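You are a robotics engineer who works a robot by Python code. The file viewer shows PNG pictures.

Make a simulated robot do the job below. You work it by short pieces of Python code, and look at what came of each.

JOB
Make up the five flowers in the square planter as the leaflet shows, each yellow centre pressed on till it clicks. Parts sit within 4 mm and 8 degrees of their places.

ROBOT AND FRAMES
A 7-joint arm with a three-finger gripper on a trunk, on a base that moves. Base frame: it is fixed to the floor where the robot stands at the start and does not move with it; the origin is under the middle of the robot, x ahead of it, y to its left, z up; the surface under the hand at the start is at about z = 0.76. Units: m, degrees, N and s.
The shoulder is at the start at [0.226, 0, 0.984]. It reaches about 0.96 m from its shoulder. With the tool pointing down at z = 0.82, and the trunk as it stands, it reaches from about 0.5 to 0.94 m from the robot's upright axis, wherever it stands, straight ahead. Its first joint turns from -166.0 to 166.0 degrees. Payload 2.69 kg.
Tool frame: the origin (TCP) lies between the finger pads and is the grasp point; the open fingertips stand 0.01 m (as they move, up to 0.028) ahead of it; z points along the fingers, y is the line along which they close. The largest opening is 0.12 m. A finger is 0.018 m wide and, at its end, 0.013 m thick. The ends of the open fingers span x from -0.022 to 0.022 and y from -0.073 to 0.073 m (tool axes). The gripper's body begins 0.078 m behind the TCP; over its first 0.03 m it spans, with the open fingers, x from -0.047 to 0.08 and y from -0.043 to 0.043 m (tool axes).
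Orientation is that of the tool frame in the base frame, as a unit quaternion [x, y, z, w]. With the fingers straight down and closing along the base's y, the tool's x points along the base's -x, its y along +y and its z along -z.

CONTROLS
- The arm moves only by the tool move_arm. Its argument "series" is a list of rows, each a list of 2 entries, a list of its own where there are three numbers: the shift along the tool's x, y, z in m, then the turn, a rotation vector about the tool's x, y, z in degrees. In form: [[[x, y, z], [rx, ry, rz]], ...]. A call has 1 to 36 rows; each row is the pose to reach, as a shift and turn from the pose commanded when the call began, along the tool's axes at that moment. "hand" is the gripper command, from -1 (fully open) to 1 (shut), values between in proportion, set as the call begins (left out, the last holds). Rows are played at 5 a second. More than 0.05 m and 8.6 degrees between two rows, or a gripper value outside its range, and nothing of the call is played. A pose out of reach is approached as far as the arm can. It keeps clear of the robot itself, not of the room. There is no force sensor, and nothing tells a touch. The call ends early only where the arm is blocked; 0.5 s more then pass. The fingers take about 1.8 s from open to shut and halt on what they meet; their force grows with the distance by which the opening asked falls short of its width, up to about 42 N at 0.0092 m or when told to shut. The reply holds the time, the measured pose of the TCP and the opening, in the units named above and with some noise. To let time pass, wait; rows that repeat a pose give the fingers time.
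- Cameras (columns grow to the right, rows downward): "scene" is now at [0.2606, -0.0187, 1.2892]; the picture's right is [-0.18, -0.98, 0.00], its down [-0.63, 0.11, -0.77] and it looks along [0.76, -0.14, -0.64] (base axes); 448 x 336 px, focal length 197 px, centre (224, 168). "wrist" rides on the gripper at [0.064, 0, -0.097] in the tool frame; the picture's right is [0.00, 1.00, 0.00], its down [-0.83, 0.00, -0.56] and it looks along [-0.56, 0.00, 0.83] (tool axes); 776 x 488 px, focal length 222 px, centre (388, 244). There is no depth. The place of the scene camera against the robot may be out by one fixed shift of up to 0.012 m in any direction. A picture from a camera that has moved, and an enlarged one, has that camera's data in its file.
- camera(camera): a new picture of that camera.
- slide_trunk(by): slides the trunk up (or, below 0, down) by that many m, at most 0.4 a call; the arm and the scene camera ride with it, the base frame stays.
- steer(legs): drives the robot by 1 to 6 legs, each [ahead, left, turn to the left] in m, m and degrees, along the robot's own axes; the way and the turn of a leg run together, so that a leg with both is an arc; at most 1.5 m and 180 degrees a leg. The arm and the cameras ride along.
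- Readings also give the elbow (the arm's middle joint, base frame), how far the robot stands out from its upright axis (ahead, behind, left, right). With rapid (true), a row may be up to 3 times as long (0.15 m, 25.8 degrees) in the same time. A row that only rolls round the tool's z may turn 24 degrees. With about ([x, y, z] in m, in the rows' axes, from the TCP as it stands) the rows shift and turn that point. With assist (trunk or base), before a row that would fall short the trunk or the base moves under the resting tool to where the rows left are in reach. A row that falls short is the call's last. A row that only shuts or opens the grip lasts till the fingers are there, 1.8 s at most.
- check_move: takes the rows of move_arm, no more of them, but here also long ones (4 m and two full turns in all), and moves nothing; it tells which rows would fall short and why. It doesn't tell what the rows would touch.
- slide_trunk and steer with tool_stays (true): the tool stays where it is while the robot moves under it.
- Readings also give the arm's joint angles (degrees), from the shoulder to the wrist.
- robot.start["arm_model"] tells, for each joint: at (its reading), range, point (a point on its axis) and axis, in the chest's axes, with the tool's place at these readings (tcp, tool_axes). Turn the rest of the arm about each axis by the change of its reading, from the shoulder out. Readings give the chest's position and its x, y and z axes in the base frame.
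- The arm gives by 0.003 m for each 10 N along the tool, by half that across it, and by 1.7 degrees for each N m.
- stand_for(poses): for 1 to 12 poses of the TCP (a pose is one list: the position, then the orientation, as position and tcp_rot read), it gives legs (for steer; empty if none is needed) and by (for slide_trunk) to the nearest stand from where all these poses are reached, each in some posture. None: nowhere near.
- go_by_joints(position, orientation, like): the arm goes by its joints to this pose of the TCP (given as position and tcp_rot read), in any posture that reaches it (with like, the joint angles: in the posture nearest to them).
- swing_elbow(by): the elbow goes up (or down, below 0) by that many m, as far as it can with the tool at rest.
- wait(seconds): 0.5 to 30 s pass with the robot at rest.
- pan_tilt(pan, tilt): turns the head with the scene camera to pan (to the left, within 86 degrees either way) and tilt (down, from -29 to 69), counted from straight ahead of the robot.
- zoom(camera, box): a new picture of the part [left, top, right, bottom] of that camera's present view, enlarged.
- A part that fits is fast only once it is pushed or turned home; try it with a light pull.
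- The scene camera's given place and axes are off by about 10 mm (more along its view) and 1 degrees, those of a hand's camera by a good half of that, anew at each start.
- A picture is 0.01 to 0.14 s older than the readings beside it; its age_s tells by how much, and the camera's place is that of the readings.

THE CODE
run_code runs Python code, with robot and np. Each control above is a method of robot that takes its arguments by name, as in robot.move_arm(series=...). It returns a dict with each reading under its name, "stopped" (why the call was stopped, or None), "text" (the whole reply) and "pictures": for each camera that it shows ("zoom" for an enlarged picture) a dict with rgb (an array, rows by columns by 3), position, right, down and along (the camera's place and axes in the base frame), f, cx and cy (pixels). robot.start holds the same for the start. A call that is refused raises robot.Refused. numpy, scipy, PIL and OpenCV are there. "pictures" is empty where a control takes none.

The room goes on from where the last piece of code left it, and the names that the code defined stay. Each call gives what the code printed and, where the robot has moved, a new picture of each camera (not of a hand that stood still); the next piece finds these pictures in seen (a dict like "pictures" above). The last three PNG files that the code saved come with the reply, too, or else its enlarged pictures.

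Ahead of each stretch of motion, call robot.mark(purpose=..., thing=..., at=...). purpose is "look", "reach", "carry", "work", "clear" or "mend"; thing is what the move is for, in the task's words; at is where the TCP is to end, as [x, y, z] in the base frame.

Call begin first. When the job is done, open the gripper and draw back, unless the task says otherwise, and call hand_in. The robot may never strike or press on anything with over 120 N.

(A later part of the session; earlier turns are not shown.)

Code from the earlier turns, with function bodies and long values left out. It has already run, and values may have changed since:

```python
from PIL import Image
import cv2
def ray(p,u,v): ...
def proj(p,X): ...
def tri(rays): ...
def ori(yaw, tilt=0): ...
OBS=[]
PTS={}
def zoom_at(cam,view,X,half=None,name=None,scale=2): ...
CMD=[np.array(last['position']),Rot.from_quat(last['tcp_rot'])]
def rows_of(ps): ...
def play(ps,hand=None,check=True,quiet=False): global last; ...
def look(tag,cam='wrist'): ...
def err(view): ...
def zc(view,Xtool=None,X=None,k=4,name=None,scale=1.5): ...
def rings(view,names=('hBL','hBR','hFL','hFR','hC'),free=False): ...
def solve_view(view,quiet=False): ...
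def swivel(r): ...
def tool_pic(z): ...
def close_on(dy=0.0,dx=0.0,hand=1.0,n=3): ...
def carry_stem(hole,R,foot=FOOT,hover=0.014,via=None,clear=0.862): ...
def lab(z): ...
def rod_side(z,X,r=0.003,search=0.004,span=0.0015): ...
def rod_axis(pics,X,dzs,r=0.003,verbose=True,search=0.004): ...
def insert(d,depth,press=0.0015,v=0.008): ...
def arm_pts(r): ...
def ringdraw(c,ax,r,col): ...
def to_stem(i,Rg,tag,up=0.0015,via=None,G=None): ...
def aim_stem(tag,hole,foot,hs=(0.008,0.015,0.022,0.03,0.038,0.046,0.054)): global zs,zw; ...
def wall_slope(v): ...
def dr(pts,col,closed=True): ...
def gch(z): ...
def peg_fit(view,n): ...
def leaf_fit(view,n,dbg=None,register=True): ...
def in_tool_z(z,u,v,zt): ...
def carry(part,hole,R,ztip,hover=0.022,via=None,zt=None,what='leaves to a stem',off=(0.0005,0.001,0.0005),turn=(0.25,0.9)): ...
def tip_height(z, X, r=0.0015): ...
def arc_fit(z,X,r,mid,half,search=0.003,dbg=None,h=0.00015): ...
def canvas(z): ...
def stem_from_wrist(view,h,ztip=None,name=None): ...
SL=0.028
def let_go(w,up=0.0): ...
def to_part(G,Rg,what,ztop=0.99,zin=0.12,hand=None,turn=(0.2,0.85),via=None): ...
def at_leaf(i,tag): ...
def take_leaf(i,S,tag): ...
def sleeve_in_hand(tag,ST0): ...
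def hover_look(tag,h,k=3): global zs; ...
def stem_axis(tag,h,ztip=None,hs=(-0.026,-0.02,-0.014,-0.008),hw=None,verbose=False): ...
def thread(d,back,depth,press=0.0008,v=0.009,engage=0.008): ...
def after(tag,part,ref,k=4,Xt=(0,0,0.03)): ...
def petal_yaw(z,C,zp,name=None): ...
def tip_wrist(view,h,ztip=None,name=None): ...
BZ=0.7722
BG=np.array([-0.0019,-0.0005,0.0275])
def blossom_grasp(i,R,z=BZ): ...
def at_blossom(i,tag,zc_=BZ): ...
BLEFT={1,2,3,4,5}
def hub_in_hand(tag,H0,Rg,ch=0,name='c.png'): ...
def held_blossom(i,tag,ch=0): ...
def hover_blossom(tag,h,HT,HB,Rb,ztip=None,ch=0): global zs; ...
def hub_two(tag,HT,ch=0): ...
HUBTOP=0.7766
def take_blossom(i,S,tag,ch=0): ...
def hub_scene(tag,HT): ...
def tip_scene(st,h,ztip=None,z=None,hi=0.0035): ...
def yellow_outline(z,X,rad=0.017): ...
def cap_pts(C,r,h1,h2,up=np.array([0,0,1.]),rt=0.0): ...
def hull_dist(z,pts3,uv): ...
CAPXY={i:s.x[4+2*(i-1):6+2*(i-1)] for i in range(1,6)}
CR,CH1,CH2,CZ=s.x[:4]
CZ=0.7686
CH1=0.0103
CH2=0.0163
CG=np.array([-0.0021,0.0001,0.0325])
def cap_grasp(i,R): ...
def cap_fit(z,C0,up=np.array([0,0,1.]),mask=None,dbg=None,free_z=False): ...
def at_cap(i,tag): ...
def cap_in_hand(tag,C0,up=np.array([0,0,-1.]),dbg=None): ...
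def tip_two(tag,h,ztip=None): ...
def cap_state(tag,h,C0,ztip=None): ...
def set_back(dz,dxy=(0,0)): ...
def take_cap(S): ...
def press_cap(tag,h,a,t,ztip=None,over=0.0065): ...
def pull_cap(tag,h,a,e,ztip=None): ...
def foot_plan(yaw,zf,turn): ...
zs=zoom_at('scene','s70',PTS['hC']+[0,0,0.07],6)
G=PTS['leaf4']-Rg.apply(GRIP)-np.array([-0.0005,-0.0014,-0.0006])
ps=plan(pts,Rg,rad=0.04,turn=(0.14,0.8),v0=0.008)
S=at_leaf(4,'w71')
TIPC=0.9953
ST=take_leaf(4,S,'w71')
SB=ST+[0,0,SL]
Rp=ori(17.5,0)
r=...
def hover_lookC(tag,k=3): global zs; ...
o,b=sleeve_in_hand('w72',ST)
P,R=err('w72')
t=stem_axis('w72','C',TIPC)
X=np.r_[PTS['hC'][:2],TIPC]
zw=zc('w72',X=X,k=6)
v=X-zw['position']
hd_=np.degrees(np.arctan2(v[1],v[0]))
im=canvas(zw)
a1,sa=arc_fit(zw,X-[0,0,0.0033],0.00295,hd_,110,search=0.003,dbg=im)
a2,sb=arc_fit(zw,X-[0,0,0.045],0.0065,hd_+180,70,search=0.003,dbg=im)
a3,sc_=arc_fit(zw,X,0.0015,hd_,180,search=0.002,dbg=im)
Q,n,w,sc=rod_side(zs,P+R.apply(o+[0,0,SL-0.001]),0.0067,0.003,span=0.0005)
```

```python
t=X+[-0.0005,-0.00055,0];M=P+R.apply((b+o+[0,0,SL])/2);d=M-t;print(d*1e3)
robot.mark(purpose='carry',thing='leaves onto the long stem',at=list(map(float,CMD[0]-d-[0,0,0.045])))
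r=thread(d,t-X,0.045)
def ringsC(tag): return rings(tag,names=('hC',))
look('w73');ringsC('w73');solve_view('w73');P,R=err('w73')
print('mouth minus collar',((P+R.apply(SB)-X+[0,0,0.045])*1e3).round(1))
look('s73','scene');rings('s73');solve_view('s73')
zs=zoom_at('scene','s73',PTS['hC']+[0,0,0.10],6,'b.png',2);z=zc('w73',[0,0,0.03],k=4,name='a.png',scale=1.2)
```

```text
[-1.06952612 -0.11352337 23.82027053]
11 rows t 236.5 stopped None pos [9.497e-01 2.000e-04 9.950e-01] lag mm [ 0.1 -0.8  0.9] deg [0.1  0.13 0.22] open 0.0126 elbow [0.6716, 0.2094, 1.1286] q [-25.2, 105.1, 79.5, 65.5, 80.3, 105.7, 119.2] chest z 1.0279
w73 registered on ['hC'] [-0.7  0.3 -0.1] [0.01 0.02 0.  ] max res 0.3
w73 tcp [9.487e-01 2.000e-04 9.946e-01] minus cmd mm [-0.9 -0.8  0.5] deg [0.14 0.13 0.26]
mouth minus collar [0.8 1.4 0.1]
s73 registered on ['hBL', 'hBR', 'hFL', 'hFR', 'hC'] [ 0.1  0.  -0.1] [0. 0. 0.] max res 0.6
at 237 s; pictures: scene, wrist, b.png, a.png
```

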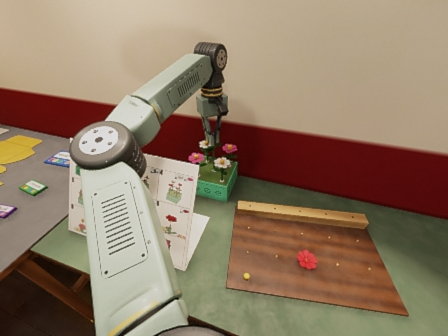

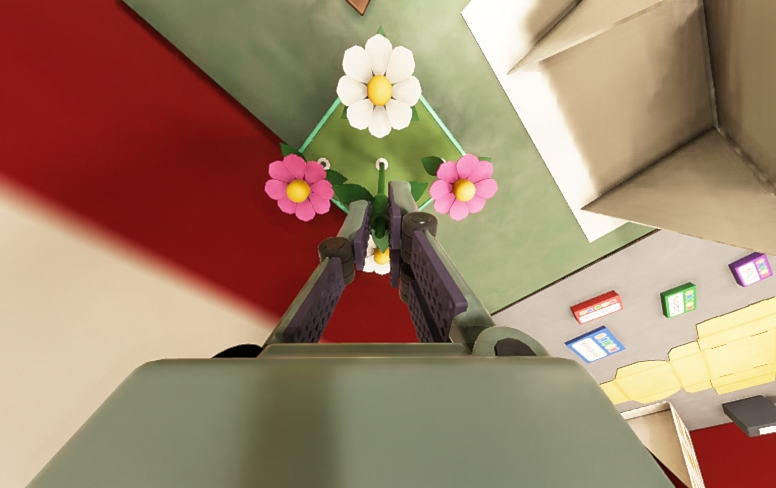

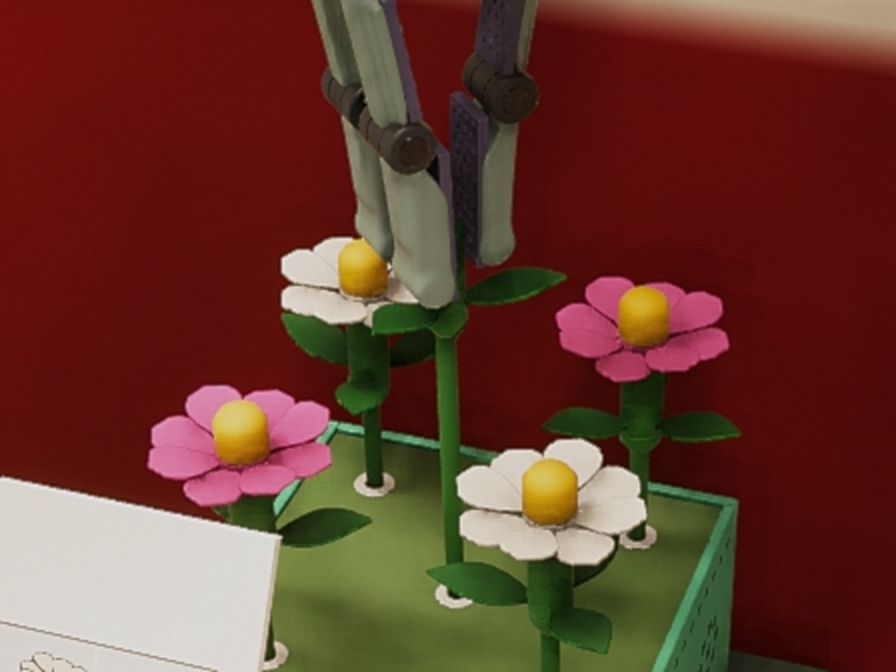

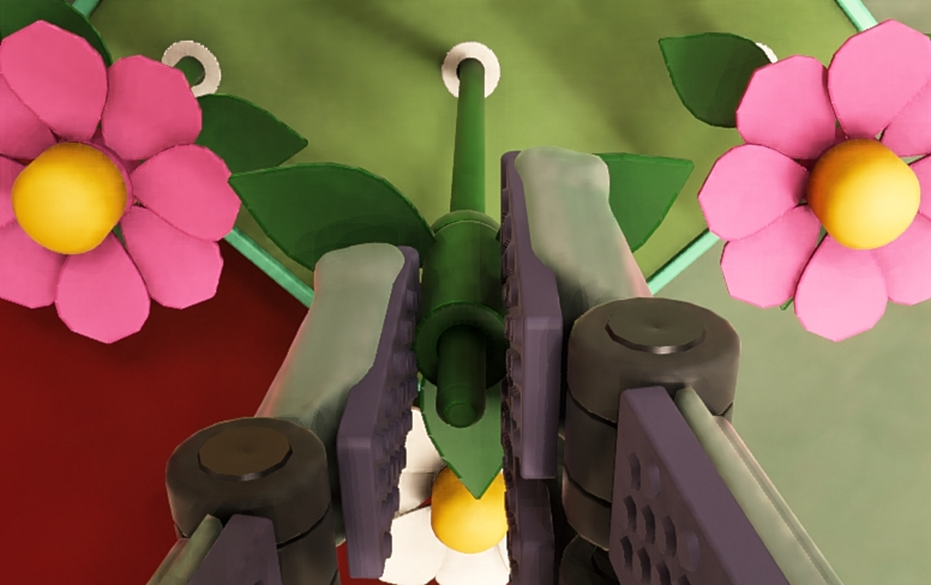

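```python
zw=zc('w73',X=PTS['hC']+[0,0,0.06],k=5)
Xf,sl=rod_axis([zs,zw],PTS['hC'],[(0.05,0.06,0.07,0.08,0.09),(0.01,0.03,0.05,0.06,0.07)],search=0.004)
print('axis at soil',((Xf-PTS['hC'])*1e3).round(1),'tip',((Xf[:2]+sl*0.154-PTS['hC'][:2])*1e3).round(1))
zw=zc('w73',X=X,k=6);v=X-zw['position'];hd_=np.degrees(np.arctan2(v[1],v[0]));im=canvas(zw)
a1,sa=arc_fit(zw,X-[0,0,0.0033]+[0.001,0.001,0],0.00295,hd_,110,search=0.003,dbg=im)
print('tip',((a1-X)*1e3).round(1),sa)
Image.fromarray(im[100:800,450:1100]).save('c.png')
```

```text
[(0.05, np.float64(0.41), np.float64(6.4)), (0.06, np.float64(-0.05), np.float64(5.9)), (0.07, np.float64(0.69), np.float64(6.3)), (0.08, np.float64(0.7), np.float64(6.4)), (0.09, np.float64(0.87), np.float64(6.4))]
[(0.01, np.float64(0.38), np.float64(6.0)), (0.03, np.float64(0.47), np.float64(5.9)), (0.05, np.float64(0.62), np.float64(5.9)), (0.06, np.float64(0.68), np.float64(5.9)), (0.07, np.float64(0.74), np.float64(5.9))]
axis at soil [-1.2  0.   0. ] tip [0.7 1.5]
tip [ 0.9  1.6 -3.3] 0.5768852101793092
at 237 s; pictures: c.png
```

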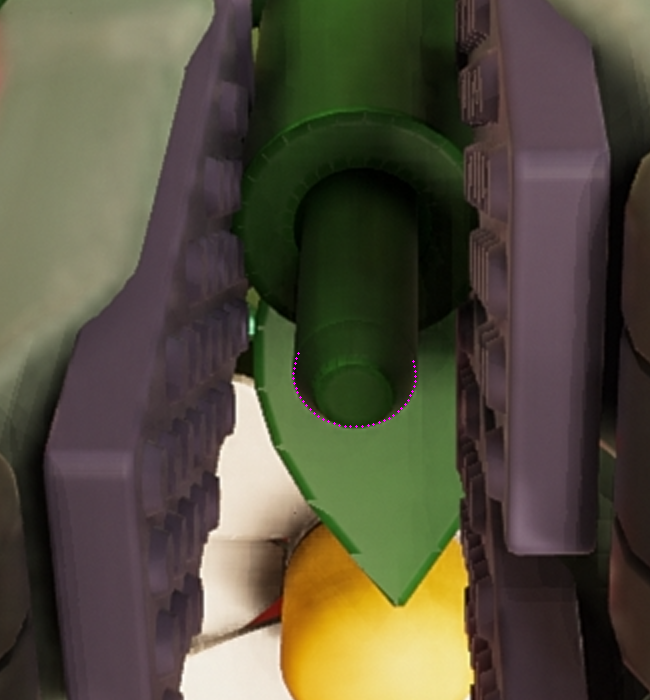

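```python
set_back(0.0,(-0.0013,-0.0019));let_go(0.067)
look('w74');ringsC('w74');solve_view('w74');P,R=err('w74')
look('s74','scene');rings('s74');solve_view('s74')
zs=zoom_at('scene','s74',PTS['hC']+[0,0,0.10],6,'b.png',2)
zw=zc('w74',X=X,k=6);v=X-zw['position'];hd_=np.degrees(np.arctan2(v[1],v[0]));im=canvas(zw)
a1,sa=arc_fit(zw,X-[0,0,0.0033],0.00295,hd_,110,search=0.005,dbg=im)
print('tip',((a1-X)*1e3).round(1),sa)
Image.fromarray(im[100:800,450:1100]).save('c.png')
print(tip_scene('s74','C',TIPC,z=zs))
print(BG,BZ,HUBTOP,BLEFT)
```

```text
2 rows t 237.4 stopped None pos [ 9.463e-01 -9.000e-04  9.941e-01] lag mm [-2. -0.  0.] deg [0.23 0.03 0.22] open 0.0126 elbow [0.6721, 0.2132, 1.1269] q [-25.3, 105.1, 79.5, 66.1, 80.2, 105.6, 118.6] chest z 1.0279
w74 registered on ['hC'] [-0.7  0.8 -0.1] [0.02 0.02 0.01] max res 0.4
w74 tcp [ 0.9464 -0.0021  0.9926] minus cmd mm [-1.9 -1.2 -1.5] deg [ 0.25 -0.08 -0.05]
s74 registered on ['hBL', 'hBR', 'hFL', 'hFR', 'hC'] [ 0.1  0.  -0.1] [0. 0. 0.] max res 0.6
tip [-2.7 -1.8 -3.3] 0.5092624552023947
C scene: tip off the hole [-2.6 -1.9] widths [6.1, 6.1, 6.1]
[ 0.94735392 -0.00260729  0.9953    ]
[-0.0019 -0.0005  0.0275] 0.7722 0.7766 {3}
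at 239 s; pictures: scene, wrist, b.png, c.png
```

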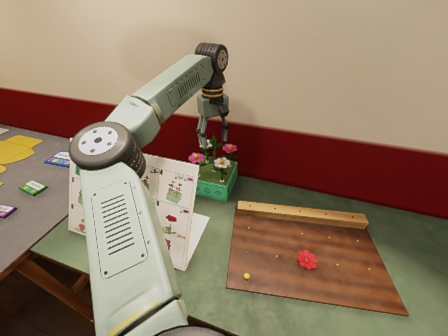

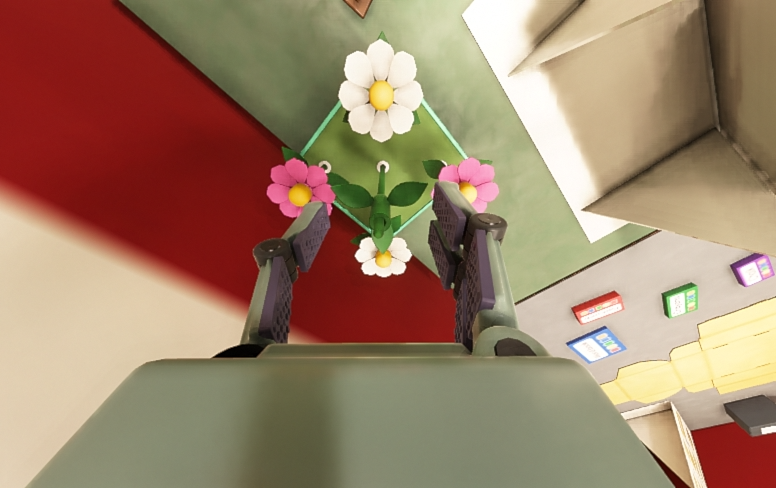

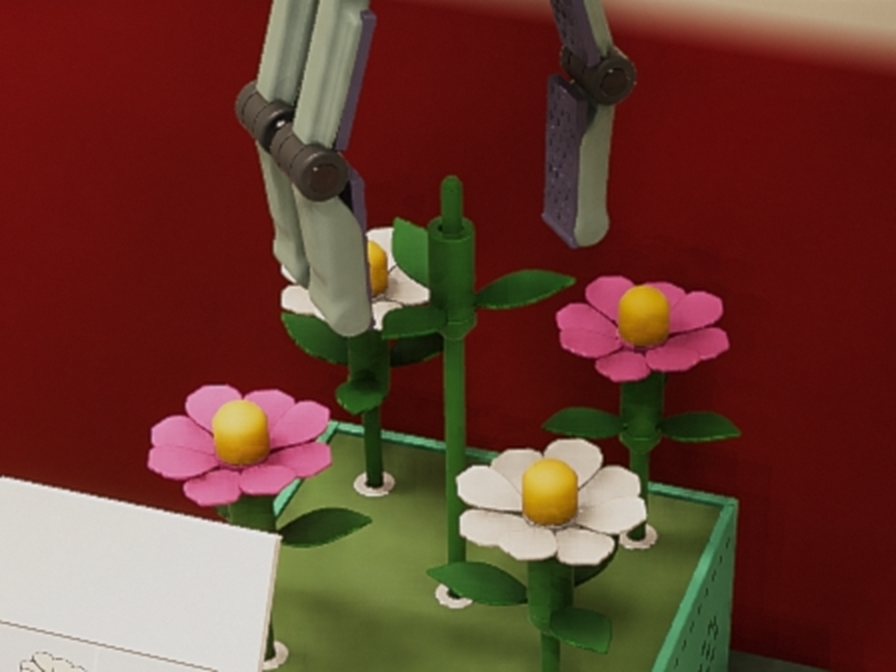

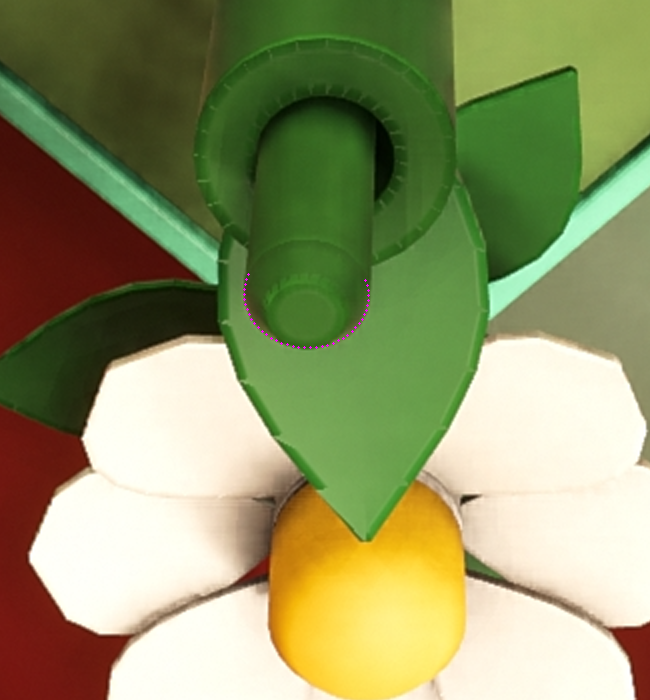

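```python
tC=np.r_[PTS['hC'][:2]+[-0.00265,-0.00185],TIPC]
Rg=ori(3.7,0);G=blossom_grasp(3,Rg,0.7725)-np.array([-0.0005,-0.0016,-0.0006])
r=to_part(G,Rg,'red blossom',ztop=1.055,via=[[0.83,-0.085,1.04]],zin=0.16)
S=at_blossom(3,'w75',0.7725)
```

```text
19 rows t 242.7 stopped None pos [ 0.5868 -0.2145  0.7997] lag mm [ 0.2 -0.7 -0.9] deg [ 0.22  0.24 -0.03] open 0.0669 elbow [0.7014, 0.1215, 1.0812] q [-10.5, 99.2, 93.5, 125.3, 84.2, 82.0, 62.1] chest z 1.0278
swivel 9.5
peg3 [ 0.3 -0.8  0. ] 1.76 0.81
w75 registered on ['peg3'] [-0.2  0.7 -0.1] [0.01 0.   0.01] max res 0.3
w75 tcp [ 0.5866 -0.2147  0.7992] minus cmd mm [ 0.  -0.9 -1.4] deg [ 0.17  0.21 -0.03]
hub off peg [-0.1 -0.1  0.3] 3.43
blossom at fingertip level, in tool [-0.0013 -0.0014  0.0267]
at 243 s; pictures: scene, wrist, a.png
```

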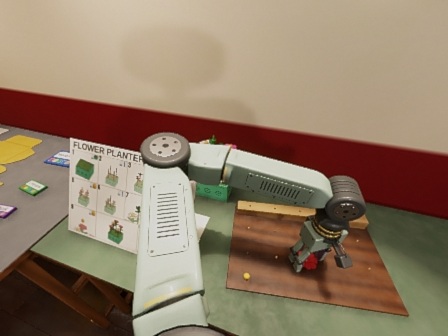

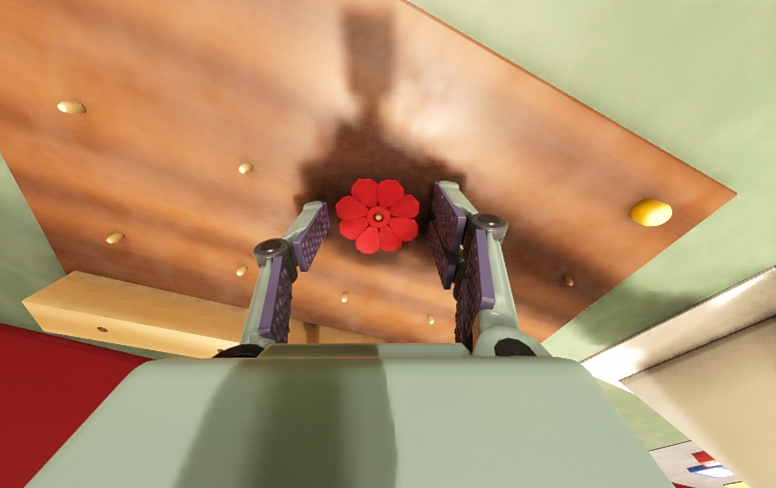

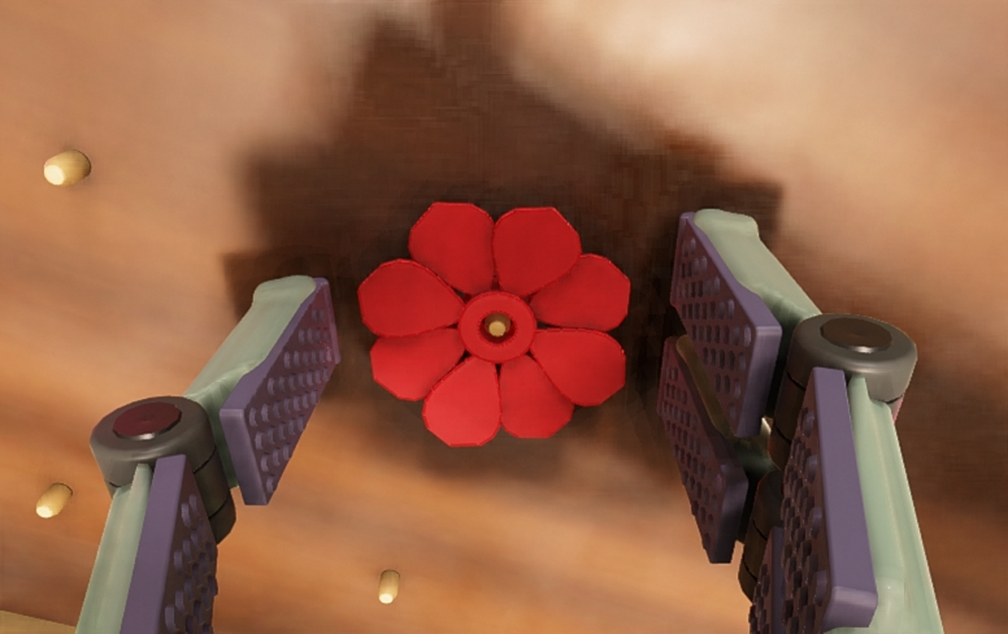

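```python
HT,HB,Rb=take_blossom(3,S,'w76',ch=0)
print(HT,HB)
z=zc('w76',[0,0,0.025],k=2.5,name='a.png',scale=1.3)
```

```text
4 rows t 243.6 stopped None pos [ 0.5865 -0.2157  0.8   ] lag mm [ 0.5 -1.  -0.6] deg [ 0.22  0.24 -0.03] open 0.0513 elbow [0.7008, 0.1207, 1.0828] q [-10.3, 99.2, 93.5, 125.2, 84.2, 82.0, 62.0] chest z 1.0278
peg3 [ 0.1 -0.7  0. ] 1.76 0.87
w76 tcp [ 0.586  -0.2155  0.8002] minus cmd mm [-0.  -0.8 -0.4] deg [0.12 0.21 0.  ]
hub in hand [-0.0019 -0.0005  0.0236] [-0.0016 -0.0005  0.0236] 0.45 0.38 (array([-0.0019, -0.0005,  0.0236]), np.float64(3.44))
[-0.00192199 -0.00050393  0.02363575] [-0.00194901 -0.00052272  0.03143568]
at 244 s; pictures: scene, wrist, c.png, a.png
```

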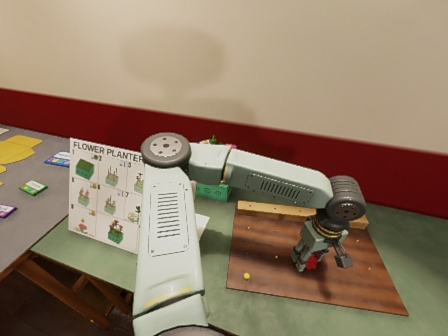

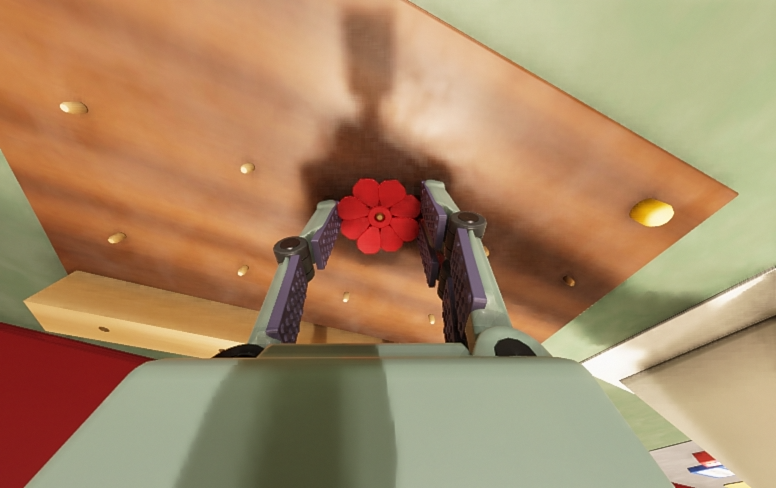

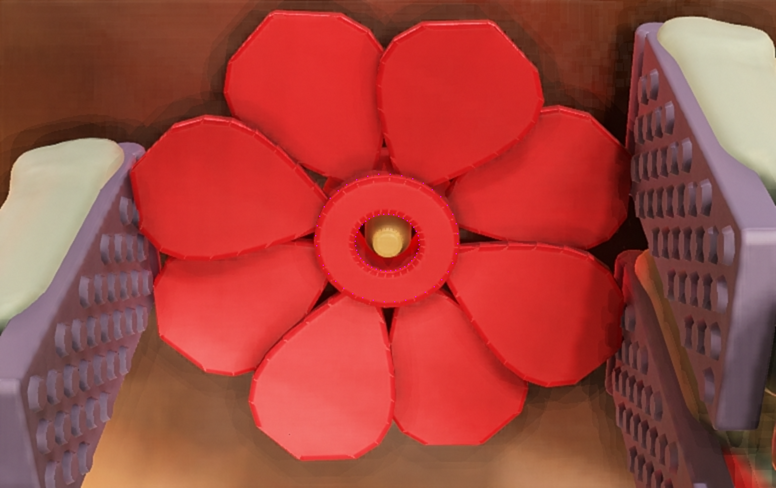

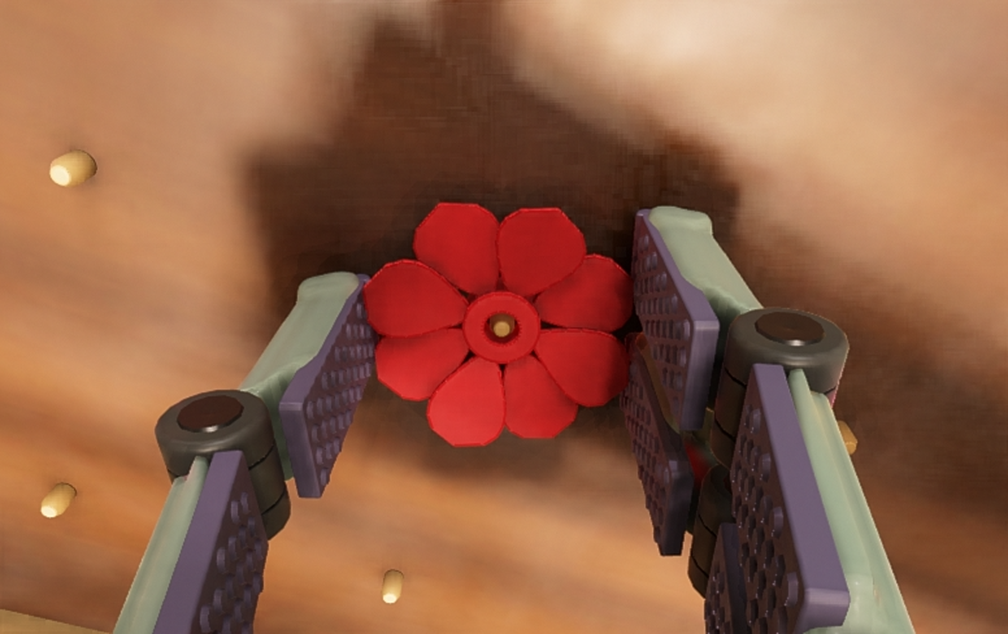

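```python
Rp=ori(-5,0)
r=carry(HB,'hC',Rp,TIPC,hover=0.014,off=(0.0007-0.00265,0.002-0.00185,0.001),what='red blossom to the long stem',via=[[0.655,-0.18,1.0],[0.83,-0.07,1.047]],zt=1.047)
look('w77');rings('w77',names=('hC','hFL','hBR'));solve_view('w77');P,R=err('w77')
look('s77','scene');rings('s77');solve_view('s77')
zs=zoom_at('scene','s77',PTS['hC']+[0,0,0.14],6,'b.png',2)
z=zc('w77',[0,0,0.06],k=2.5,name='a.png',scale=1.2)
Hh=hub_in_hand('w77',HT,Rb,0);M=P+R.apply(Hh+HB-HT);t=tip_scene('s77','C',TIPC,z=zs)
print('mouth minus earlier tip',((M-tC)*1e3).round(1),'minus scene tip',((M-t)*1e3).round(1))
```

```text
20 rows t 248.0 stopped None pos [ 0.9471 -0.0026  1.0408] lag mm [ 1.  -2.8 -0.9] deg [-0.23 -0.1   0.07] open 0.0513 elbow [0.6693, 0.1952, 1.1495] q [-23.2, 108.6, 77.7, 60.7, 79.0, 109.2, 143.4] chest z 1.0282
swivel -0.9
w77 registered on ['hC', 'hBR'] [-0.9  0.2 -0.1] [ 0.01  0.03 -0.  ] max res 0.3
w77 tcp [ 0.9467 -0.0018  1.04  ] minus cmd mm [ 0.7 -2.  -1.8] deg [-0.15 -0.13  0.09]
s77 registered on ['hBL', 'hBR', 'hFL', 'hFR', 'hC'] [ 0.1  0.1 -0. ] [ 0. -0. -0.] max res 0.7
hub in hand [-0.0021 -0.0005  0.0236] [-0.0019 -0.0005  0.0236] 0.55 0.41 (array([-0.0021, -0.0005,  0.0236]), np.float64(3.55))
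C scene: tip off the hole [-3.2 -1.9] widths [6.0, 6.1, 6.2]
mouth minus earlier tip [ 1.6 -0.1 13.2] minus scene tip [ 2.2 -0.1 13.2]
at 248 s; pictures: scene, wrist, b.png, a.png, c.png
```

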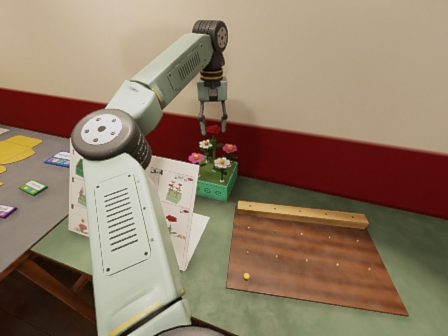

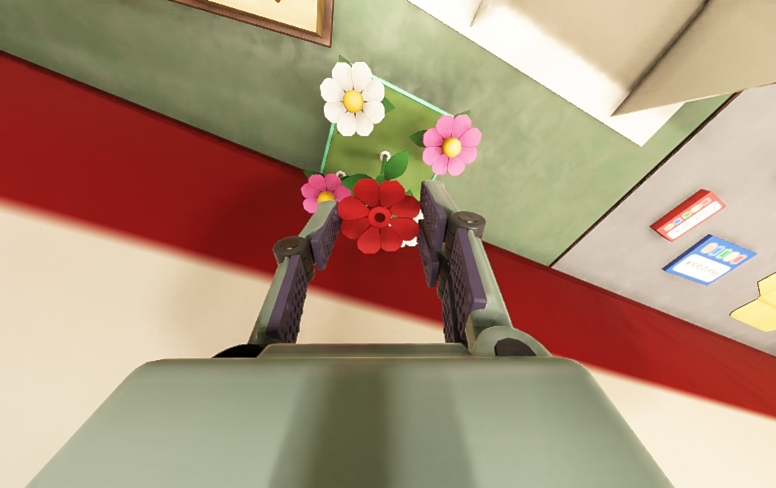

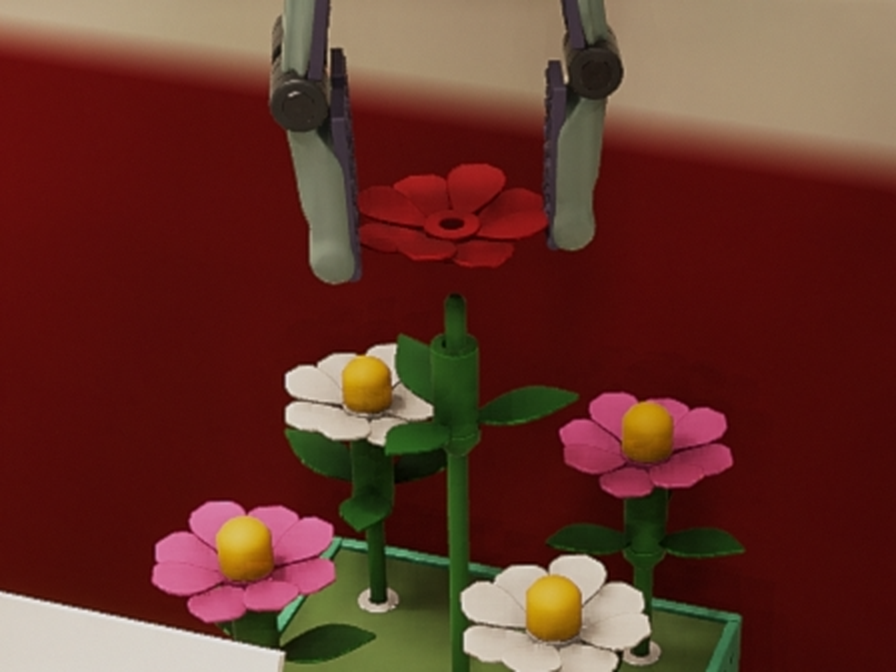

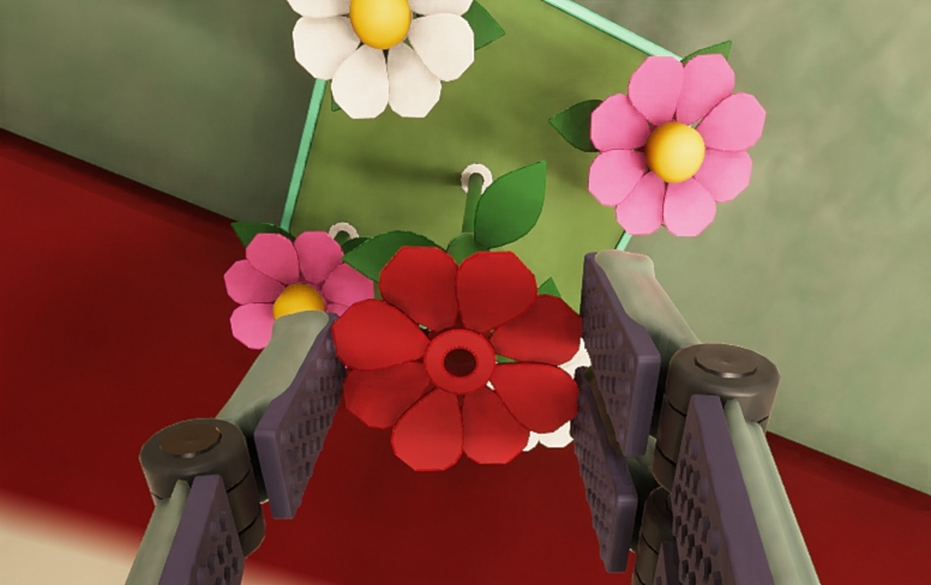

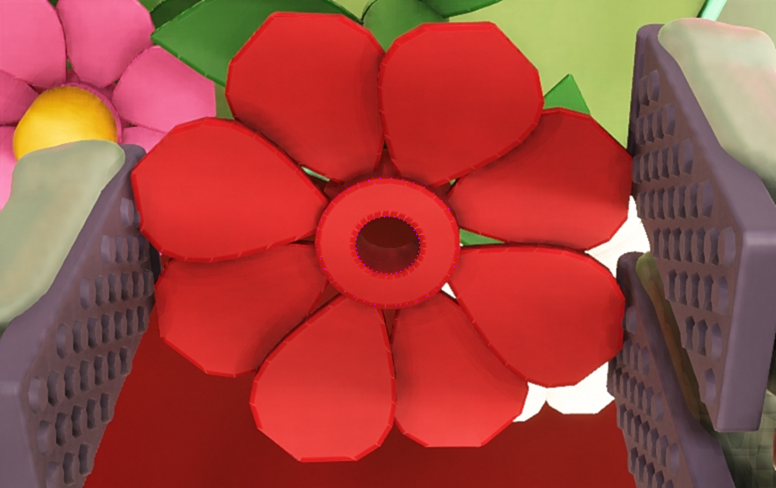

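```python
d=np.array([0.001,0.0004,0.0132]);back=np.array([-0.0031,-0.0016,0])
robot.mark(purpose='carry',thing='red blossom onto the long stem',at=list(map(float,CMD[0]-d-back-[0,0,0.017])))
r=thread(d,back,0.017,press=0,v=0.006,engage=0.005)
look('w78');rings('w78',names=('hC',));solve_view('w78');P,R=err('w78')
look('s78','scene');rings('s78');solve_view('s78')
zs=zoom_at('scene','s78',PTS['hC']+[0,0,0.14],6,'b.png',2)
Hh=hub_in_hand('w78',HT,Rb,0);M=P+R.apply(Hh+HB-HT)
print('mouth minus seat',((M-X+[0,0,0.017])*1e3).round(1))
```

```text
6 rows t 249.6 stopped None pos [9.4860e-01 9.0000e-04 1.0101e+00] lag mm [ 0.4 -0.5 -1.4] deg [-0.12 -0.11  0.07] open 0.0513 elbow [0.6745, 0.2092, 1.1375] q [-25.0, 106.2, 78.5, 64.4, 79.8, 106.8, 142.2] chest z 1.0282
w78 registered on ['hC'] [-0.2  0.3 -0.1] [0.01 0.01 0.  ] max res 0.1
w78 tcp [9.474e-01 7.000e-04 1.011e+00] minus cmd mm [-0.7 -0.6 -0.5] deg [-0.06 -0.25  0.08]
s78 registered on ['hBL', 'hBR', 'hFL', 'hFR', 'hC'] [ 0.1  0.1 -0. ] [ 0. -0. -0.] max res 0.6
hub in hand [-0.0021 -0.0005  0.0236] [-0.0018 -0.0005  0.0236] 0.47 0.38 (array([-0.0022, -0.0005,  0.0236]), np.float64(3.6))
mouth minus seat [-0.3  0.6  1.3]
at 250 s; pictures: scene, wrist, b.png, c.png
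```

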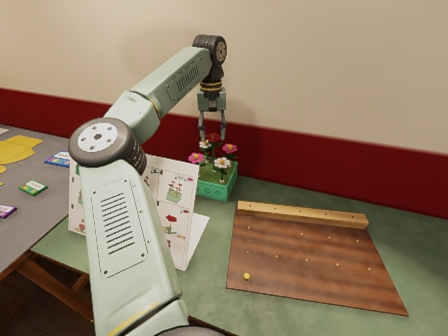

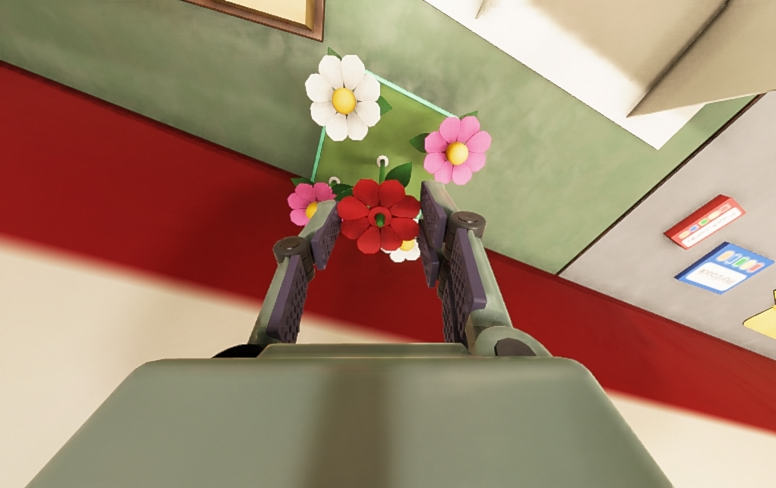

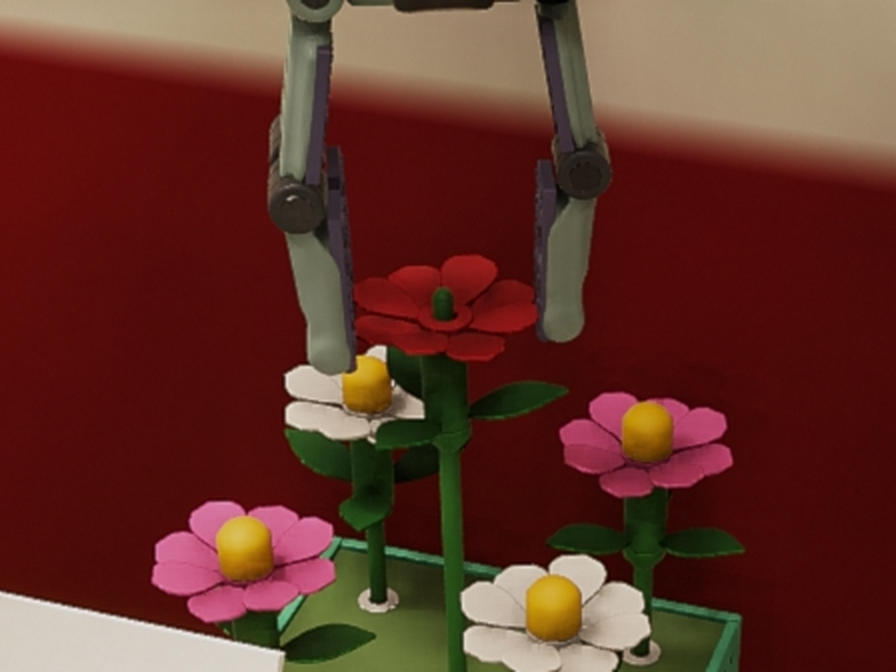

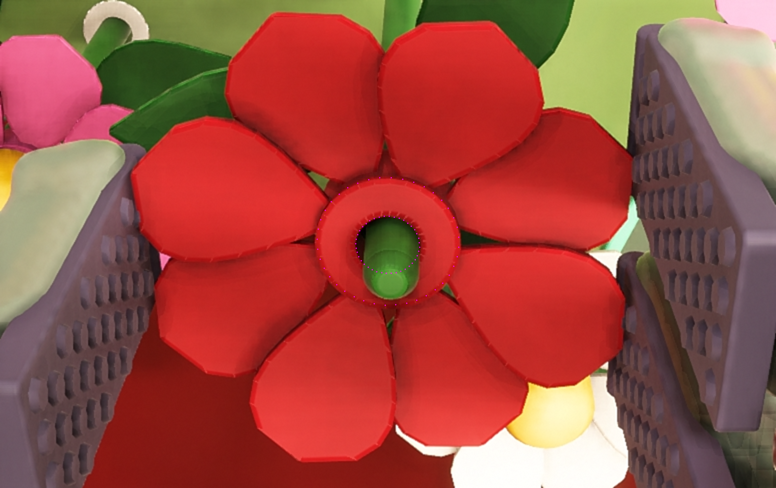

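```python
let_go(0.067)
look('w79');rings('w79',names=('hC',));solve_view('w79');P,R=err('w79')
look('s79','scene');rings('s79');solve_view('s79')
tC=tip_two('w79','C',TIPC)
zs=zoom_at('scene','s79',PTS['hC']+[0,0,0.14],6,'b.png',2)
print(CG,CZ,CH1,CH2,CR)
for yaw,tl in ((-5,0),(-5,-2),(-5,-3),(-5,-4),(-15,-3),(-25,-3)):
    Rg=ori(yaw,tl);G=cap_grasp(1,Rg)
    ps=[(CMD[0]+[0,0,0.05],CMD[1]),(np.array([0.8,-0.06,1.04]),Rg),(G+[0,0,0.16],Rg),(G+[0,0,0.05],Rg),(G+[0,0,0.02],Rg),(G,Rg)]
    print(yaw,tl,robot.check_move(series=rows_of(ps))['text'])
```

```text
w79 registered on ['hC'] [-0.2  0.2 -0.1] [0.01 0.01 0.  ] max res 0.1
w79 tcp [9.474e-01 6.000e-04 1.011e+00] minus cmd mm [-0.8 -0.7 -0.5] deg [-0.06 -0.24  0.09]
s79 registered on ['hBL', 'hBR', 'hFL', 'hFR', 'hC'] [ 0.1  0.  -0. ] [-0. -0. -0.] max res 0.8
C tip: wrist [-0.5  1.5] 0.54 hub [-1.6  2. ] with scene [-0.5  1.5] widths [5.8, 5.7, 5.8]
[-0.0021  0.0001  0.0325] 0.7686 0.0103 0.0163 0.008043520005946964
-5 0 would fall short: row 4, 5, 6 (row 4: joint 4 at its end (1 is at the shoulder); short by 0.013 m and 0.0 degrees; the last pose is in reach with the trunk moved by -0.1 m; with assist the robot looks for a place from which the rows are in reach)
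-5 -2 every row is in reach
-5 -3 every row is in reach
-5 -4 every row is in reach
-15 -3 every row is in reach
-25 -3 every row is in reach
at 250 s; pictures: scene, wrist, c.png, b.png
```

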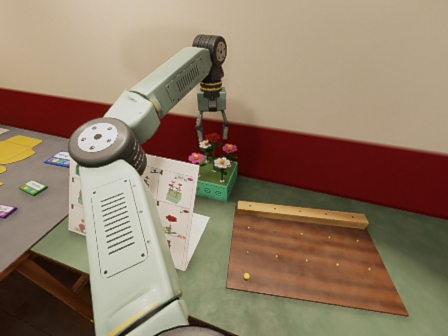

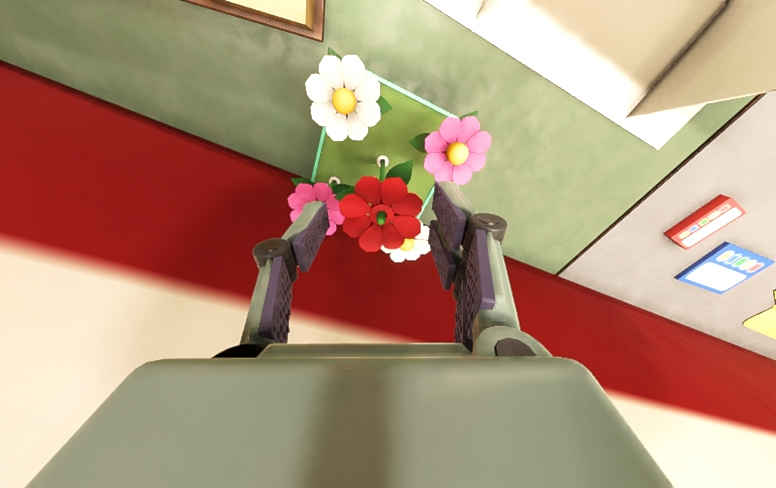

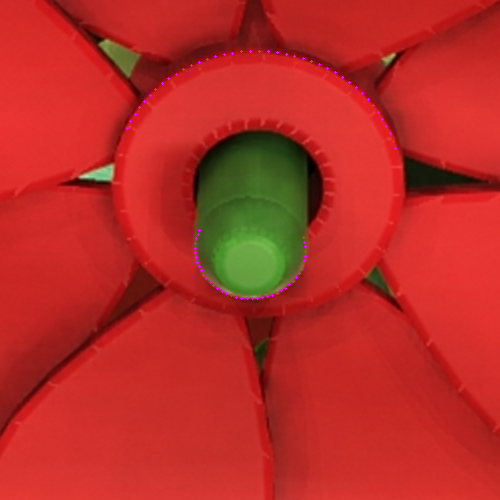

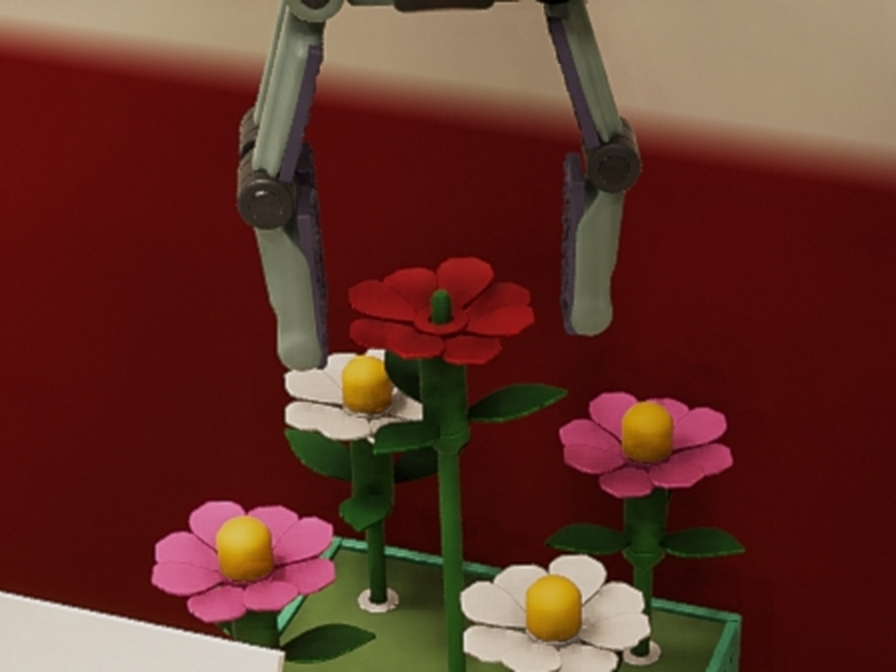

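```python
X=np.r_[PTS['hC'][:2],TIPC]
zw=zc('w79',X=X,k=6);zs=zoom_at('scene','s79',X,6)
imw=canvas(zw);ims=canvas(zs)
ft,_=arc_fit(zw,tC,0.0015,0,180,search=0.0015,dbg=imw)
ts=tip_scene('s79','C',TIPC,z=zs)
print('flat by wrist',((ft-X)*1e3).round(1))
Y,res=tri([ray(zw,*proj(zw,ft)),ray(zs,*proj(zs,ts))]);print('tip',((Y-X)*1e3).round(1),res)
H0=tC-[0,0,0.009]
hw,s1_=arc_fit(zw,H0,0.0078,0,180,search=0.003,dbg=imw);hs_,s2_=arc_fit(zs,H0,0.0078,180,100,search=0.004,dbg=ims)
Y2,res=tri([ray(zw,*proj(zw,hw)),ray(zs,*proj(zs,hs_))]);print('hub',((Y2-X)*1e3).round(1),res,s1_,s2_)
c=proj(zs,X)*2;c2=proj(zw,X)*2
A_=cv2.resize(ims[int(c[1])-80:int(c[1])+120,int(c[0])-100:int(c[0])+100],(600,600),interpolation=cv2.INTER_CUBIC)
B_=imw[int(c2[1])-350:int(c2[1])+250,int(c2[0])-300:int(c2[0])+300]
Image.fromarray(np.hstack([A_,B_])).save('c.png')
```

```text
C scene: tip off the hole [-0.4  1.9] widths [5.8, 6.2, 6.0]
flat by wrist [-0.8  1.7  0. ]
tip [-1.   1.8  0.4] [np.float64(9.190441809135562e-05), np.float64(9.190441809137561e-05)]
hub [-2.3  2.3 -7.5] [np.float64(0.0001985087582523259), np.float64(0.0001985087582523298)] 0.3865009316605251 0.3297239873762286
at 250 s; pictures: c.png
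```

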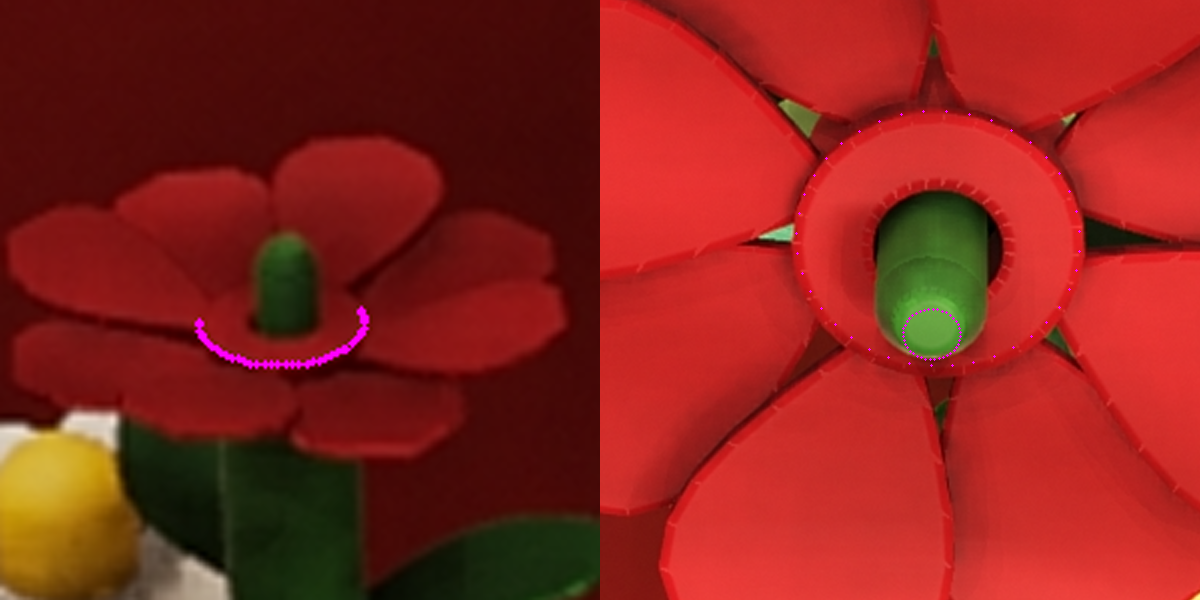

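```python
tC=X+[-0.0008,0.0017,0]
Rg=ori(-5,-3.5);G=cap_grasp(1,Rg)-np.array([0.0,-0.001,-0.0012])
r=to_part(G,Rg,'yellow centre',ztop=1.055,via=[[0.80,-0.055,1.05],[0.66,-0.045,1.01]],zin=0.14)
S=at_cap(1,'w80')
```

```text
18 rows t 254.6 stopped None pos [ 0.5743 -0.0348  0.803 ] lag mm [-0.1 -1.   0.6] deg [ 0.07 -0.18  0.07] open 0.0667 elbow [0.6208, 0.3286, 1.0663] q [-45.4, 96.7, 89.6, 146.5, 82.6, 84.3, 84.0] chest z 1.0264
swivel 5.8
peg1 [ 1.6 -1.   0. ] 1.67 0.92
peg2 [ 1.6 -1.2  0. ] 1.82 0.51
w80 registered on ['peg1', 'peg2'] [-1.   0.7 -0.5] [ 0.01  0.02 -0.  ] max res 0.5
w80 tcp [ 0.5741 -0.0332  0.8024] minus cmd mm [-0.4  0.6  0. ] deg [-0.02 -0.21  0.24]
cap off its mapped place [-0.6  0.2] 0.8 mouth in tool [-0.0019 -0.0013  0.0337]
at 255 s; pictures: scene, wrist, a.png
```

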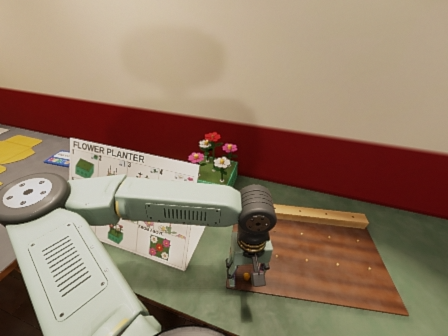

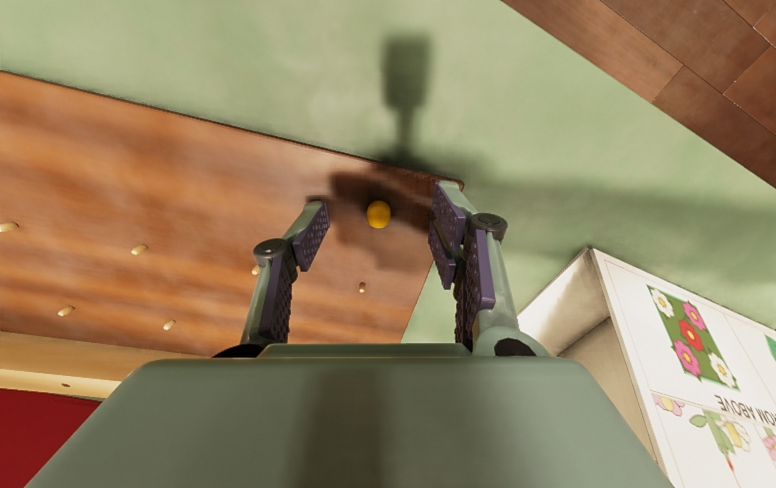

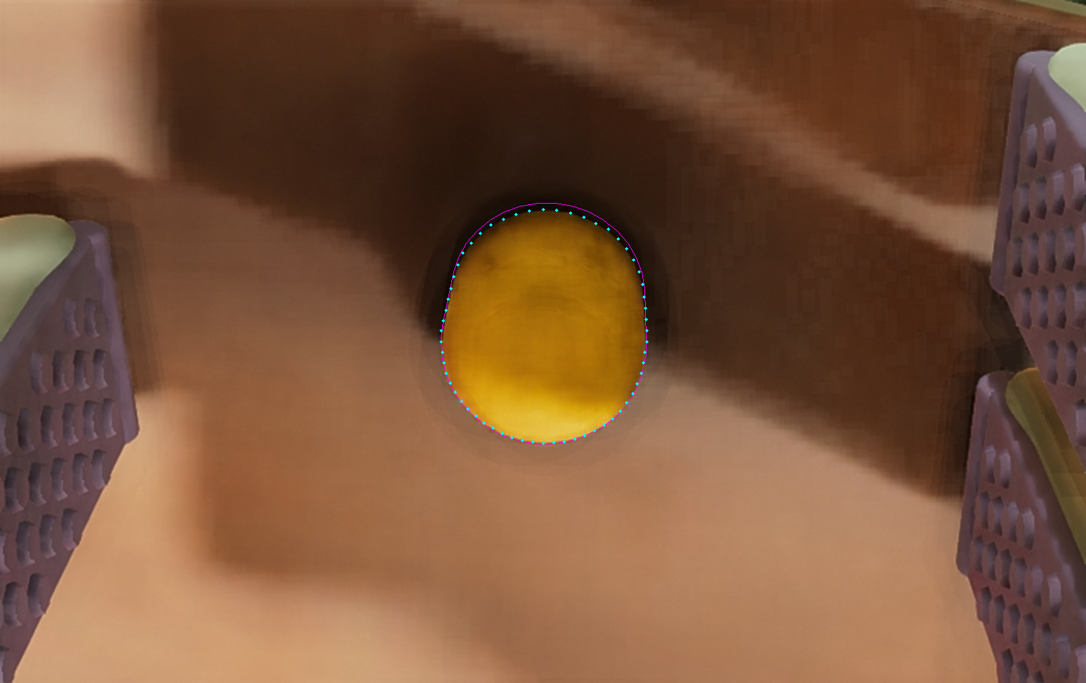

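```python
r=close_on(dy=-0.0014,dx=0.0002,hand=1.0,n=5)
assert 0.0145<r['opening']<0.0172,r['opening']
look('w81');peg_fit('w81','peg1');solve_view('w81');P,R=err('w81')
CM=np.array([-0.0025,-0.0003,0.0]);CM[2]=R.inv().apply(np.r_[CAPXY[1],CZ]-P)[2];print(CM)
UP=R.inv().apply([0,0,1.]);print('cap axis in tool',UP)
a,b=cap_in_hand('w81',CM)
z=zc('w81',CM-[0,0,0.008],k=6,name='c.png',scale=1)
```

```text
5 rows t 255.6 stopped None pos [ 0.5738 -0.0338  0.8019] lag mm [-0.3  1.4 -0.5] deg [ 0.07 -0.18  0.07] open 0.0157 elbow [0.6244, 0.3197, 1.0687] q [-45.0, 96.8, 89.6, 146.4, 82.6, 84.2, 83.8] chest z 1.0264
peg1 [-0.5  0.1  0. ] 1.69 0.96
w81 registered on ['peg1'] [ 0.2 -0.1  0.2] [-0.   -0.01 -0.  ] max res 0.2
w81 tcp [ 0.5739 -0.0347  0.8025] minus cmd mm [-0.3  0.5  0.1] deg [ 0.02 -0.17  0.16]
[-0.0025    -0.0003     0.0337997]
cap axis in tool [ 5.81613700e-02  5.91761686e-04 -9.98307019e-01]
cap in hand: mouth rim [-0.0025 -0.0002  0.0338] 0.39 far outline [-0.0021 -0.0002  0.0235] 0.64
at 256 s; pictures: scene, wrist, c.png
```

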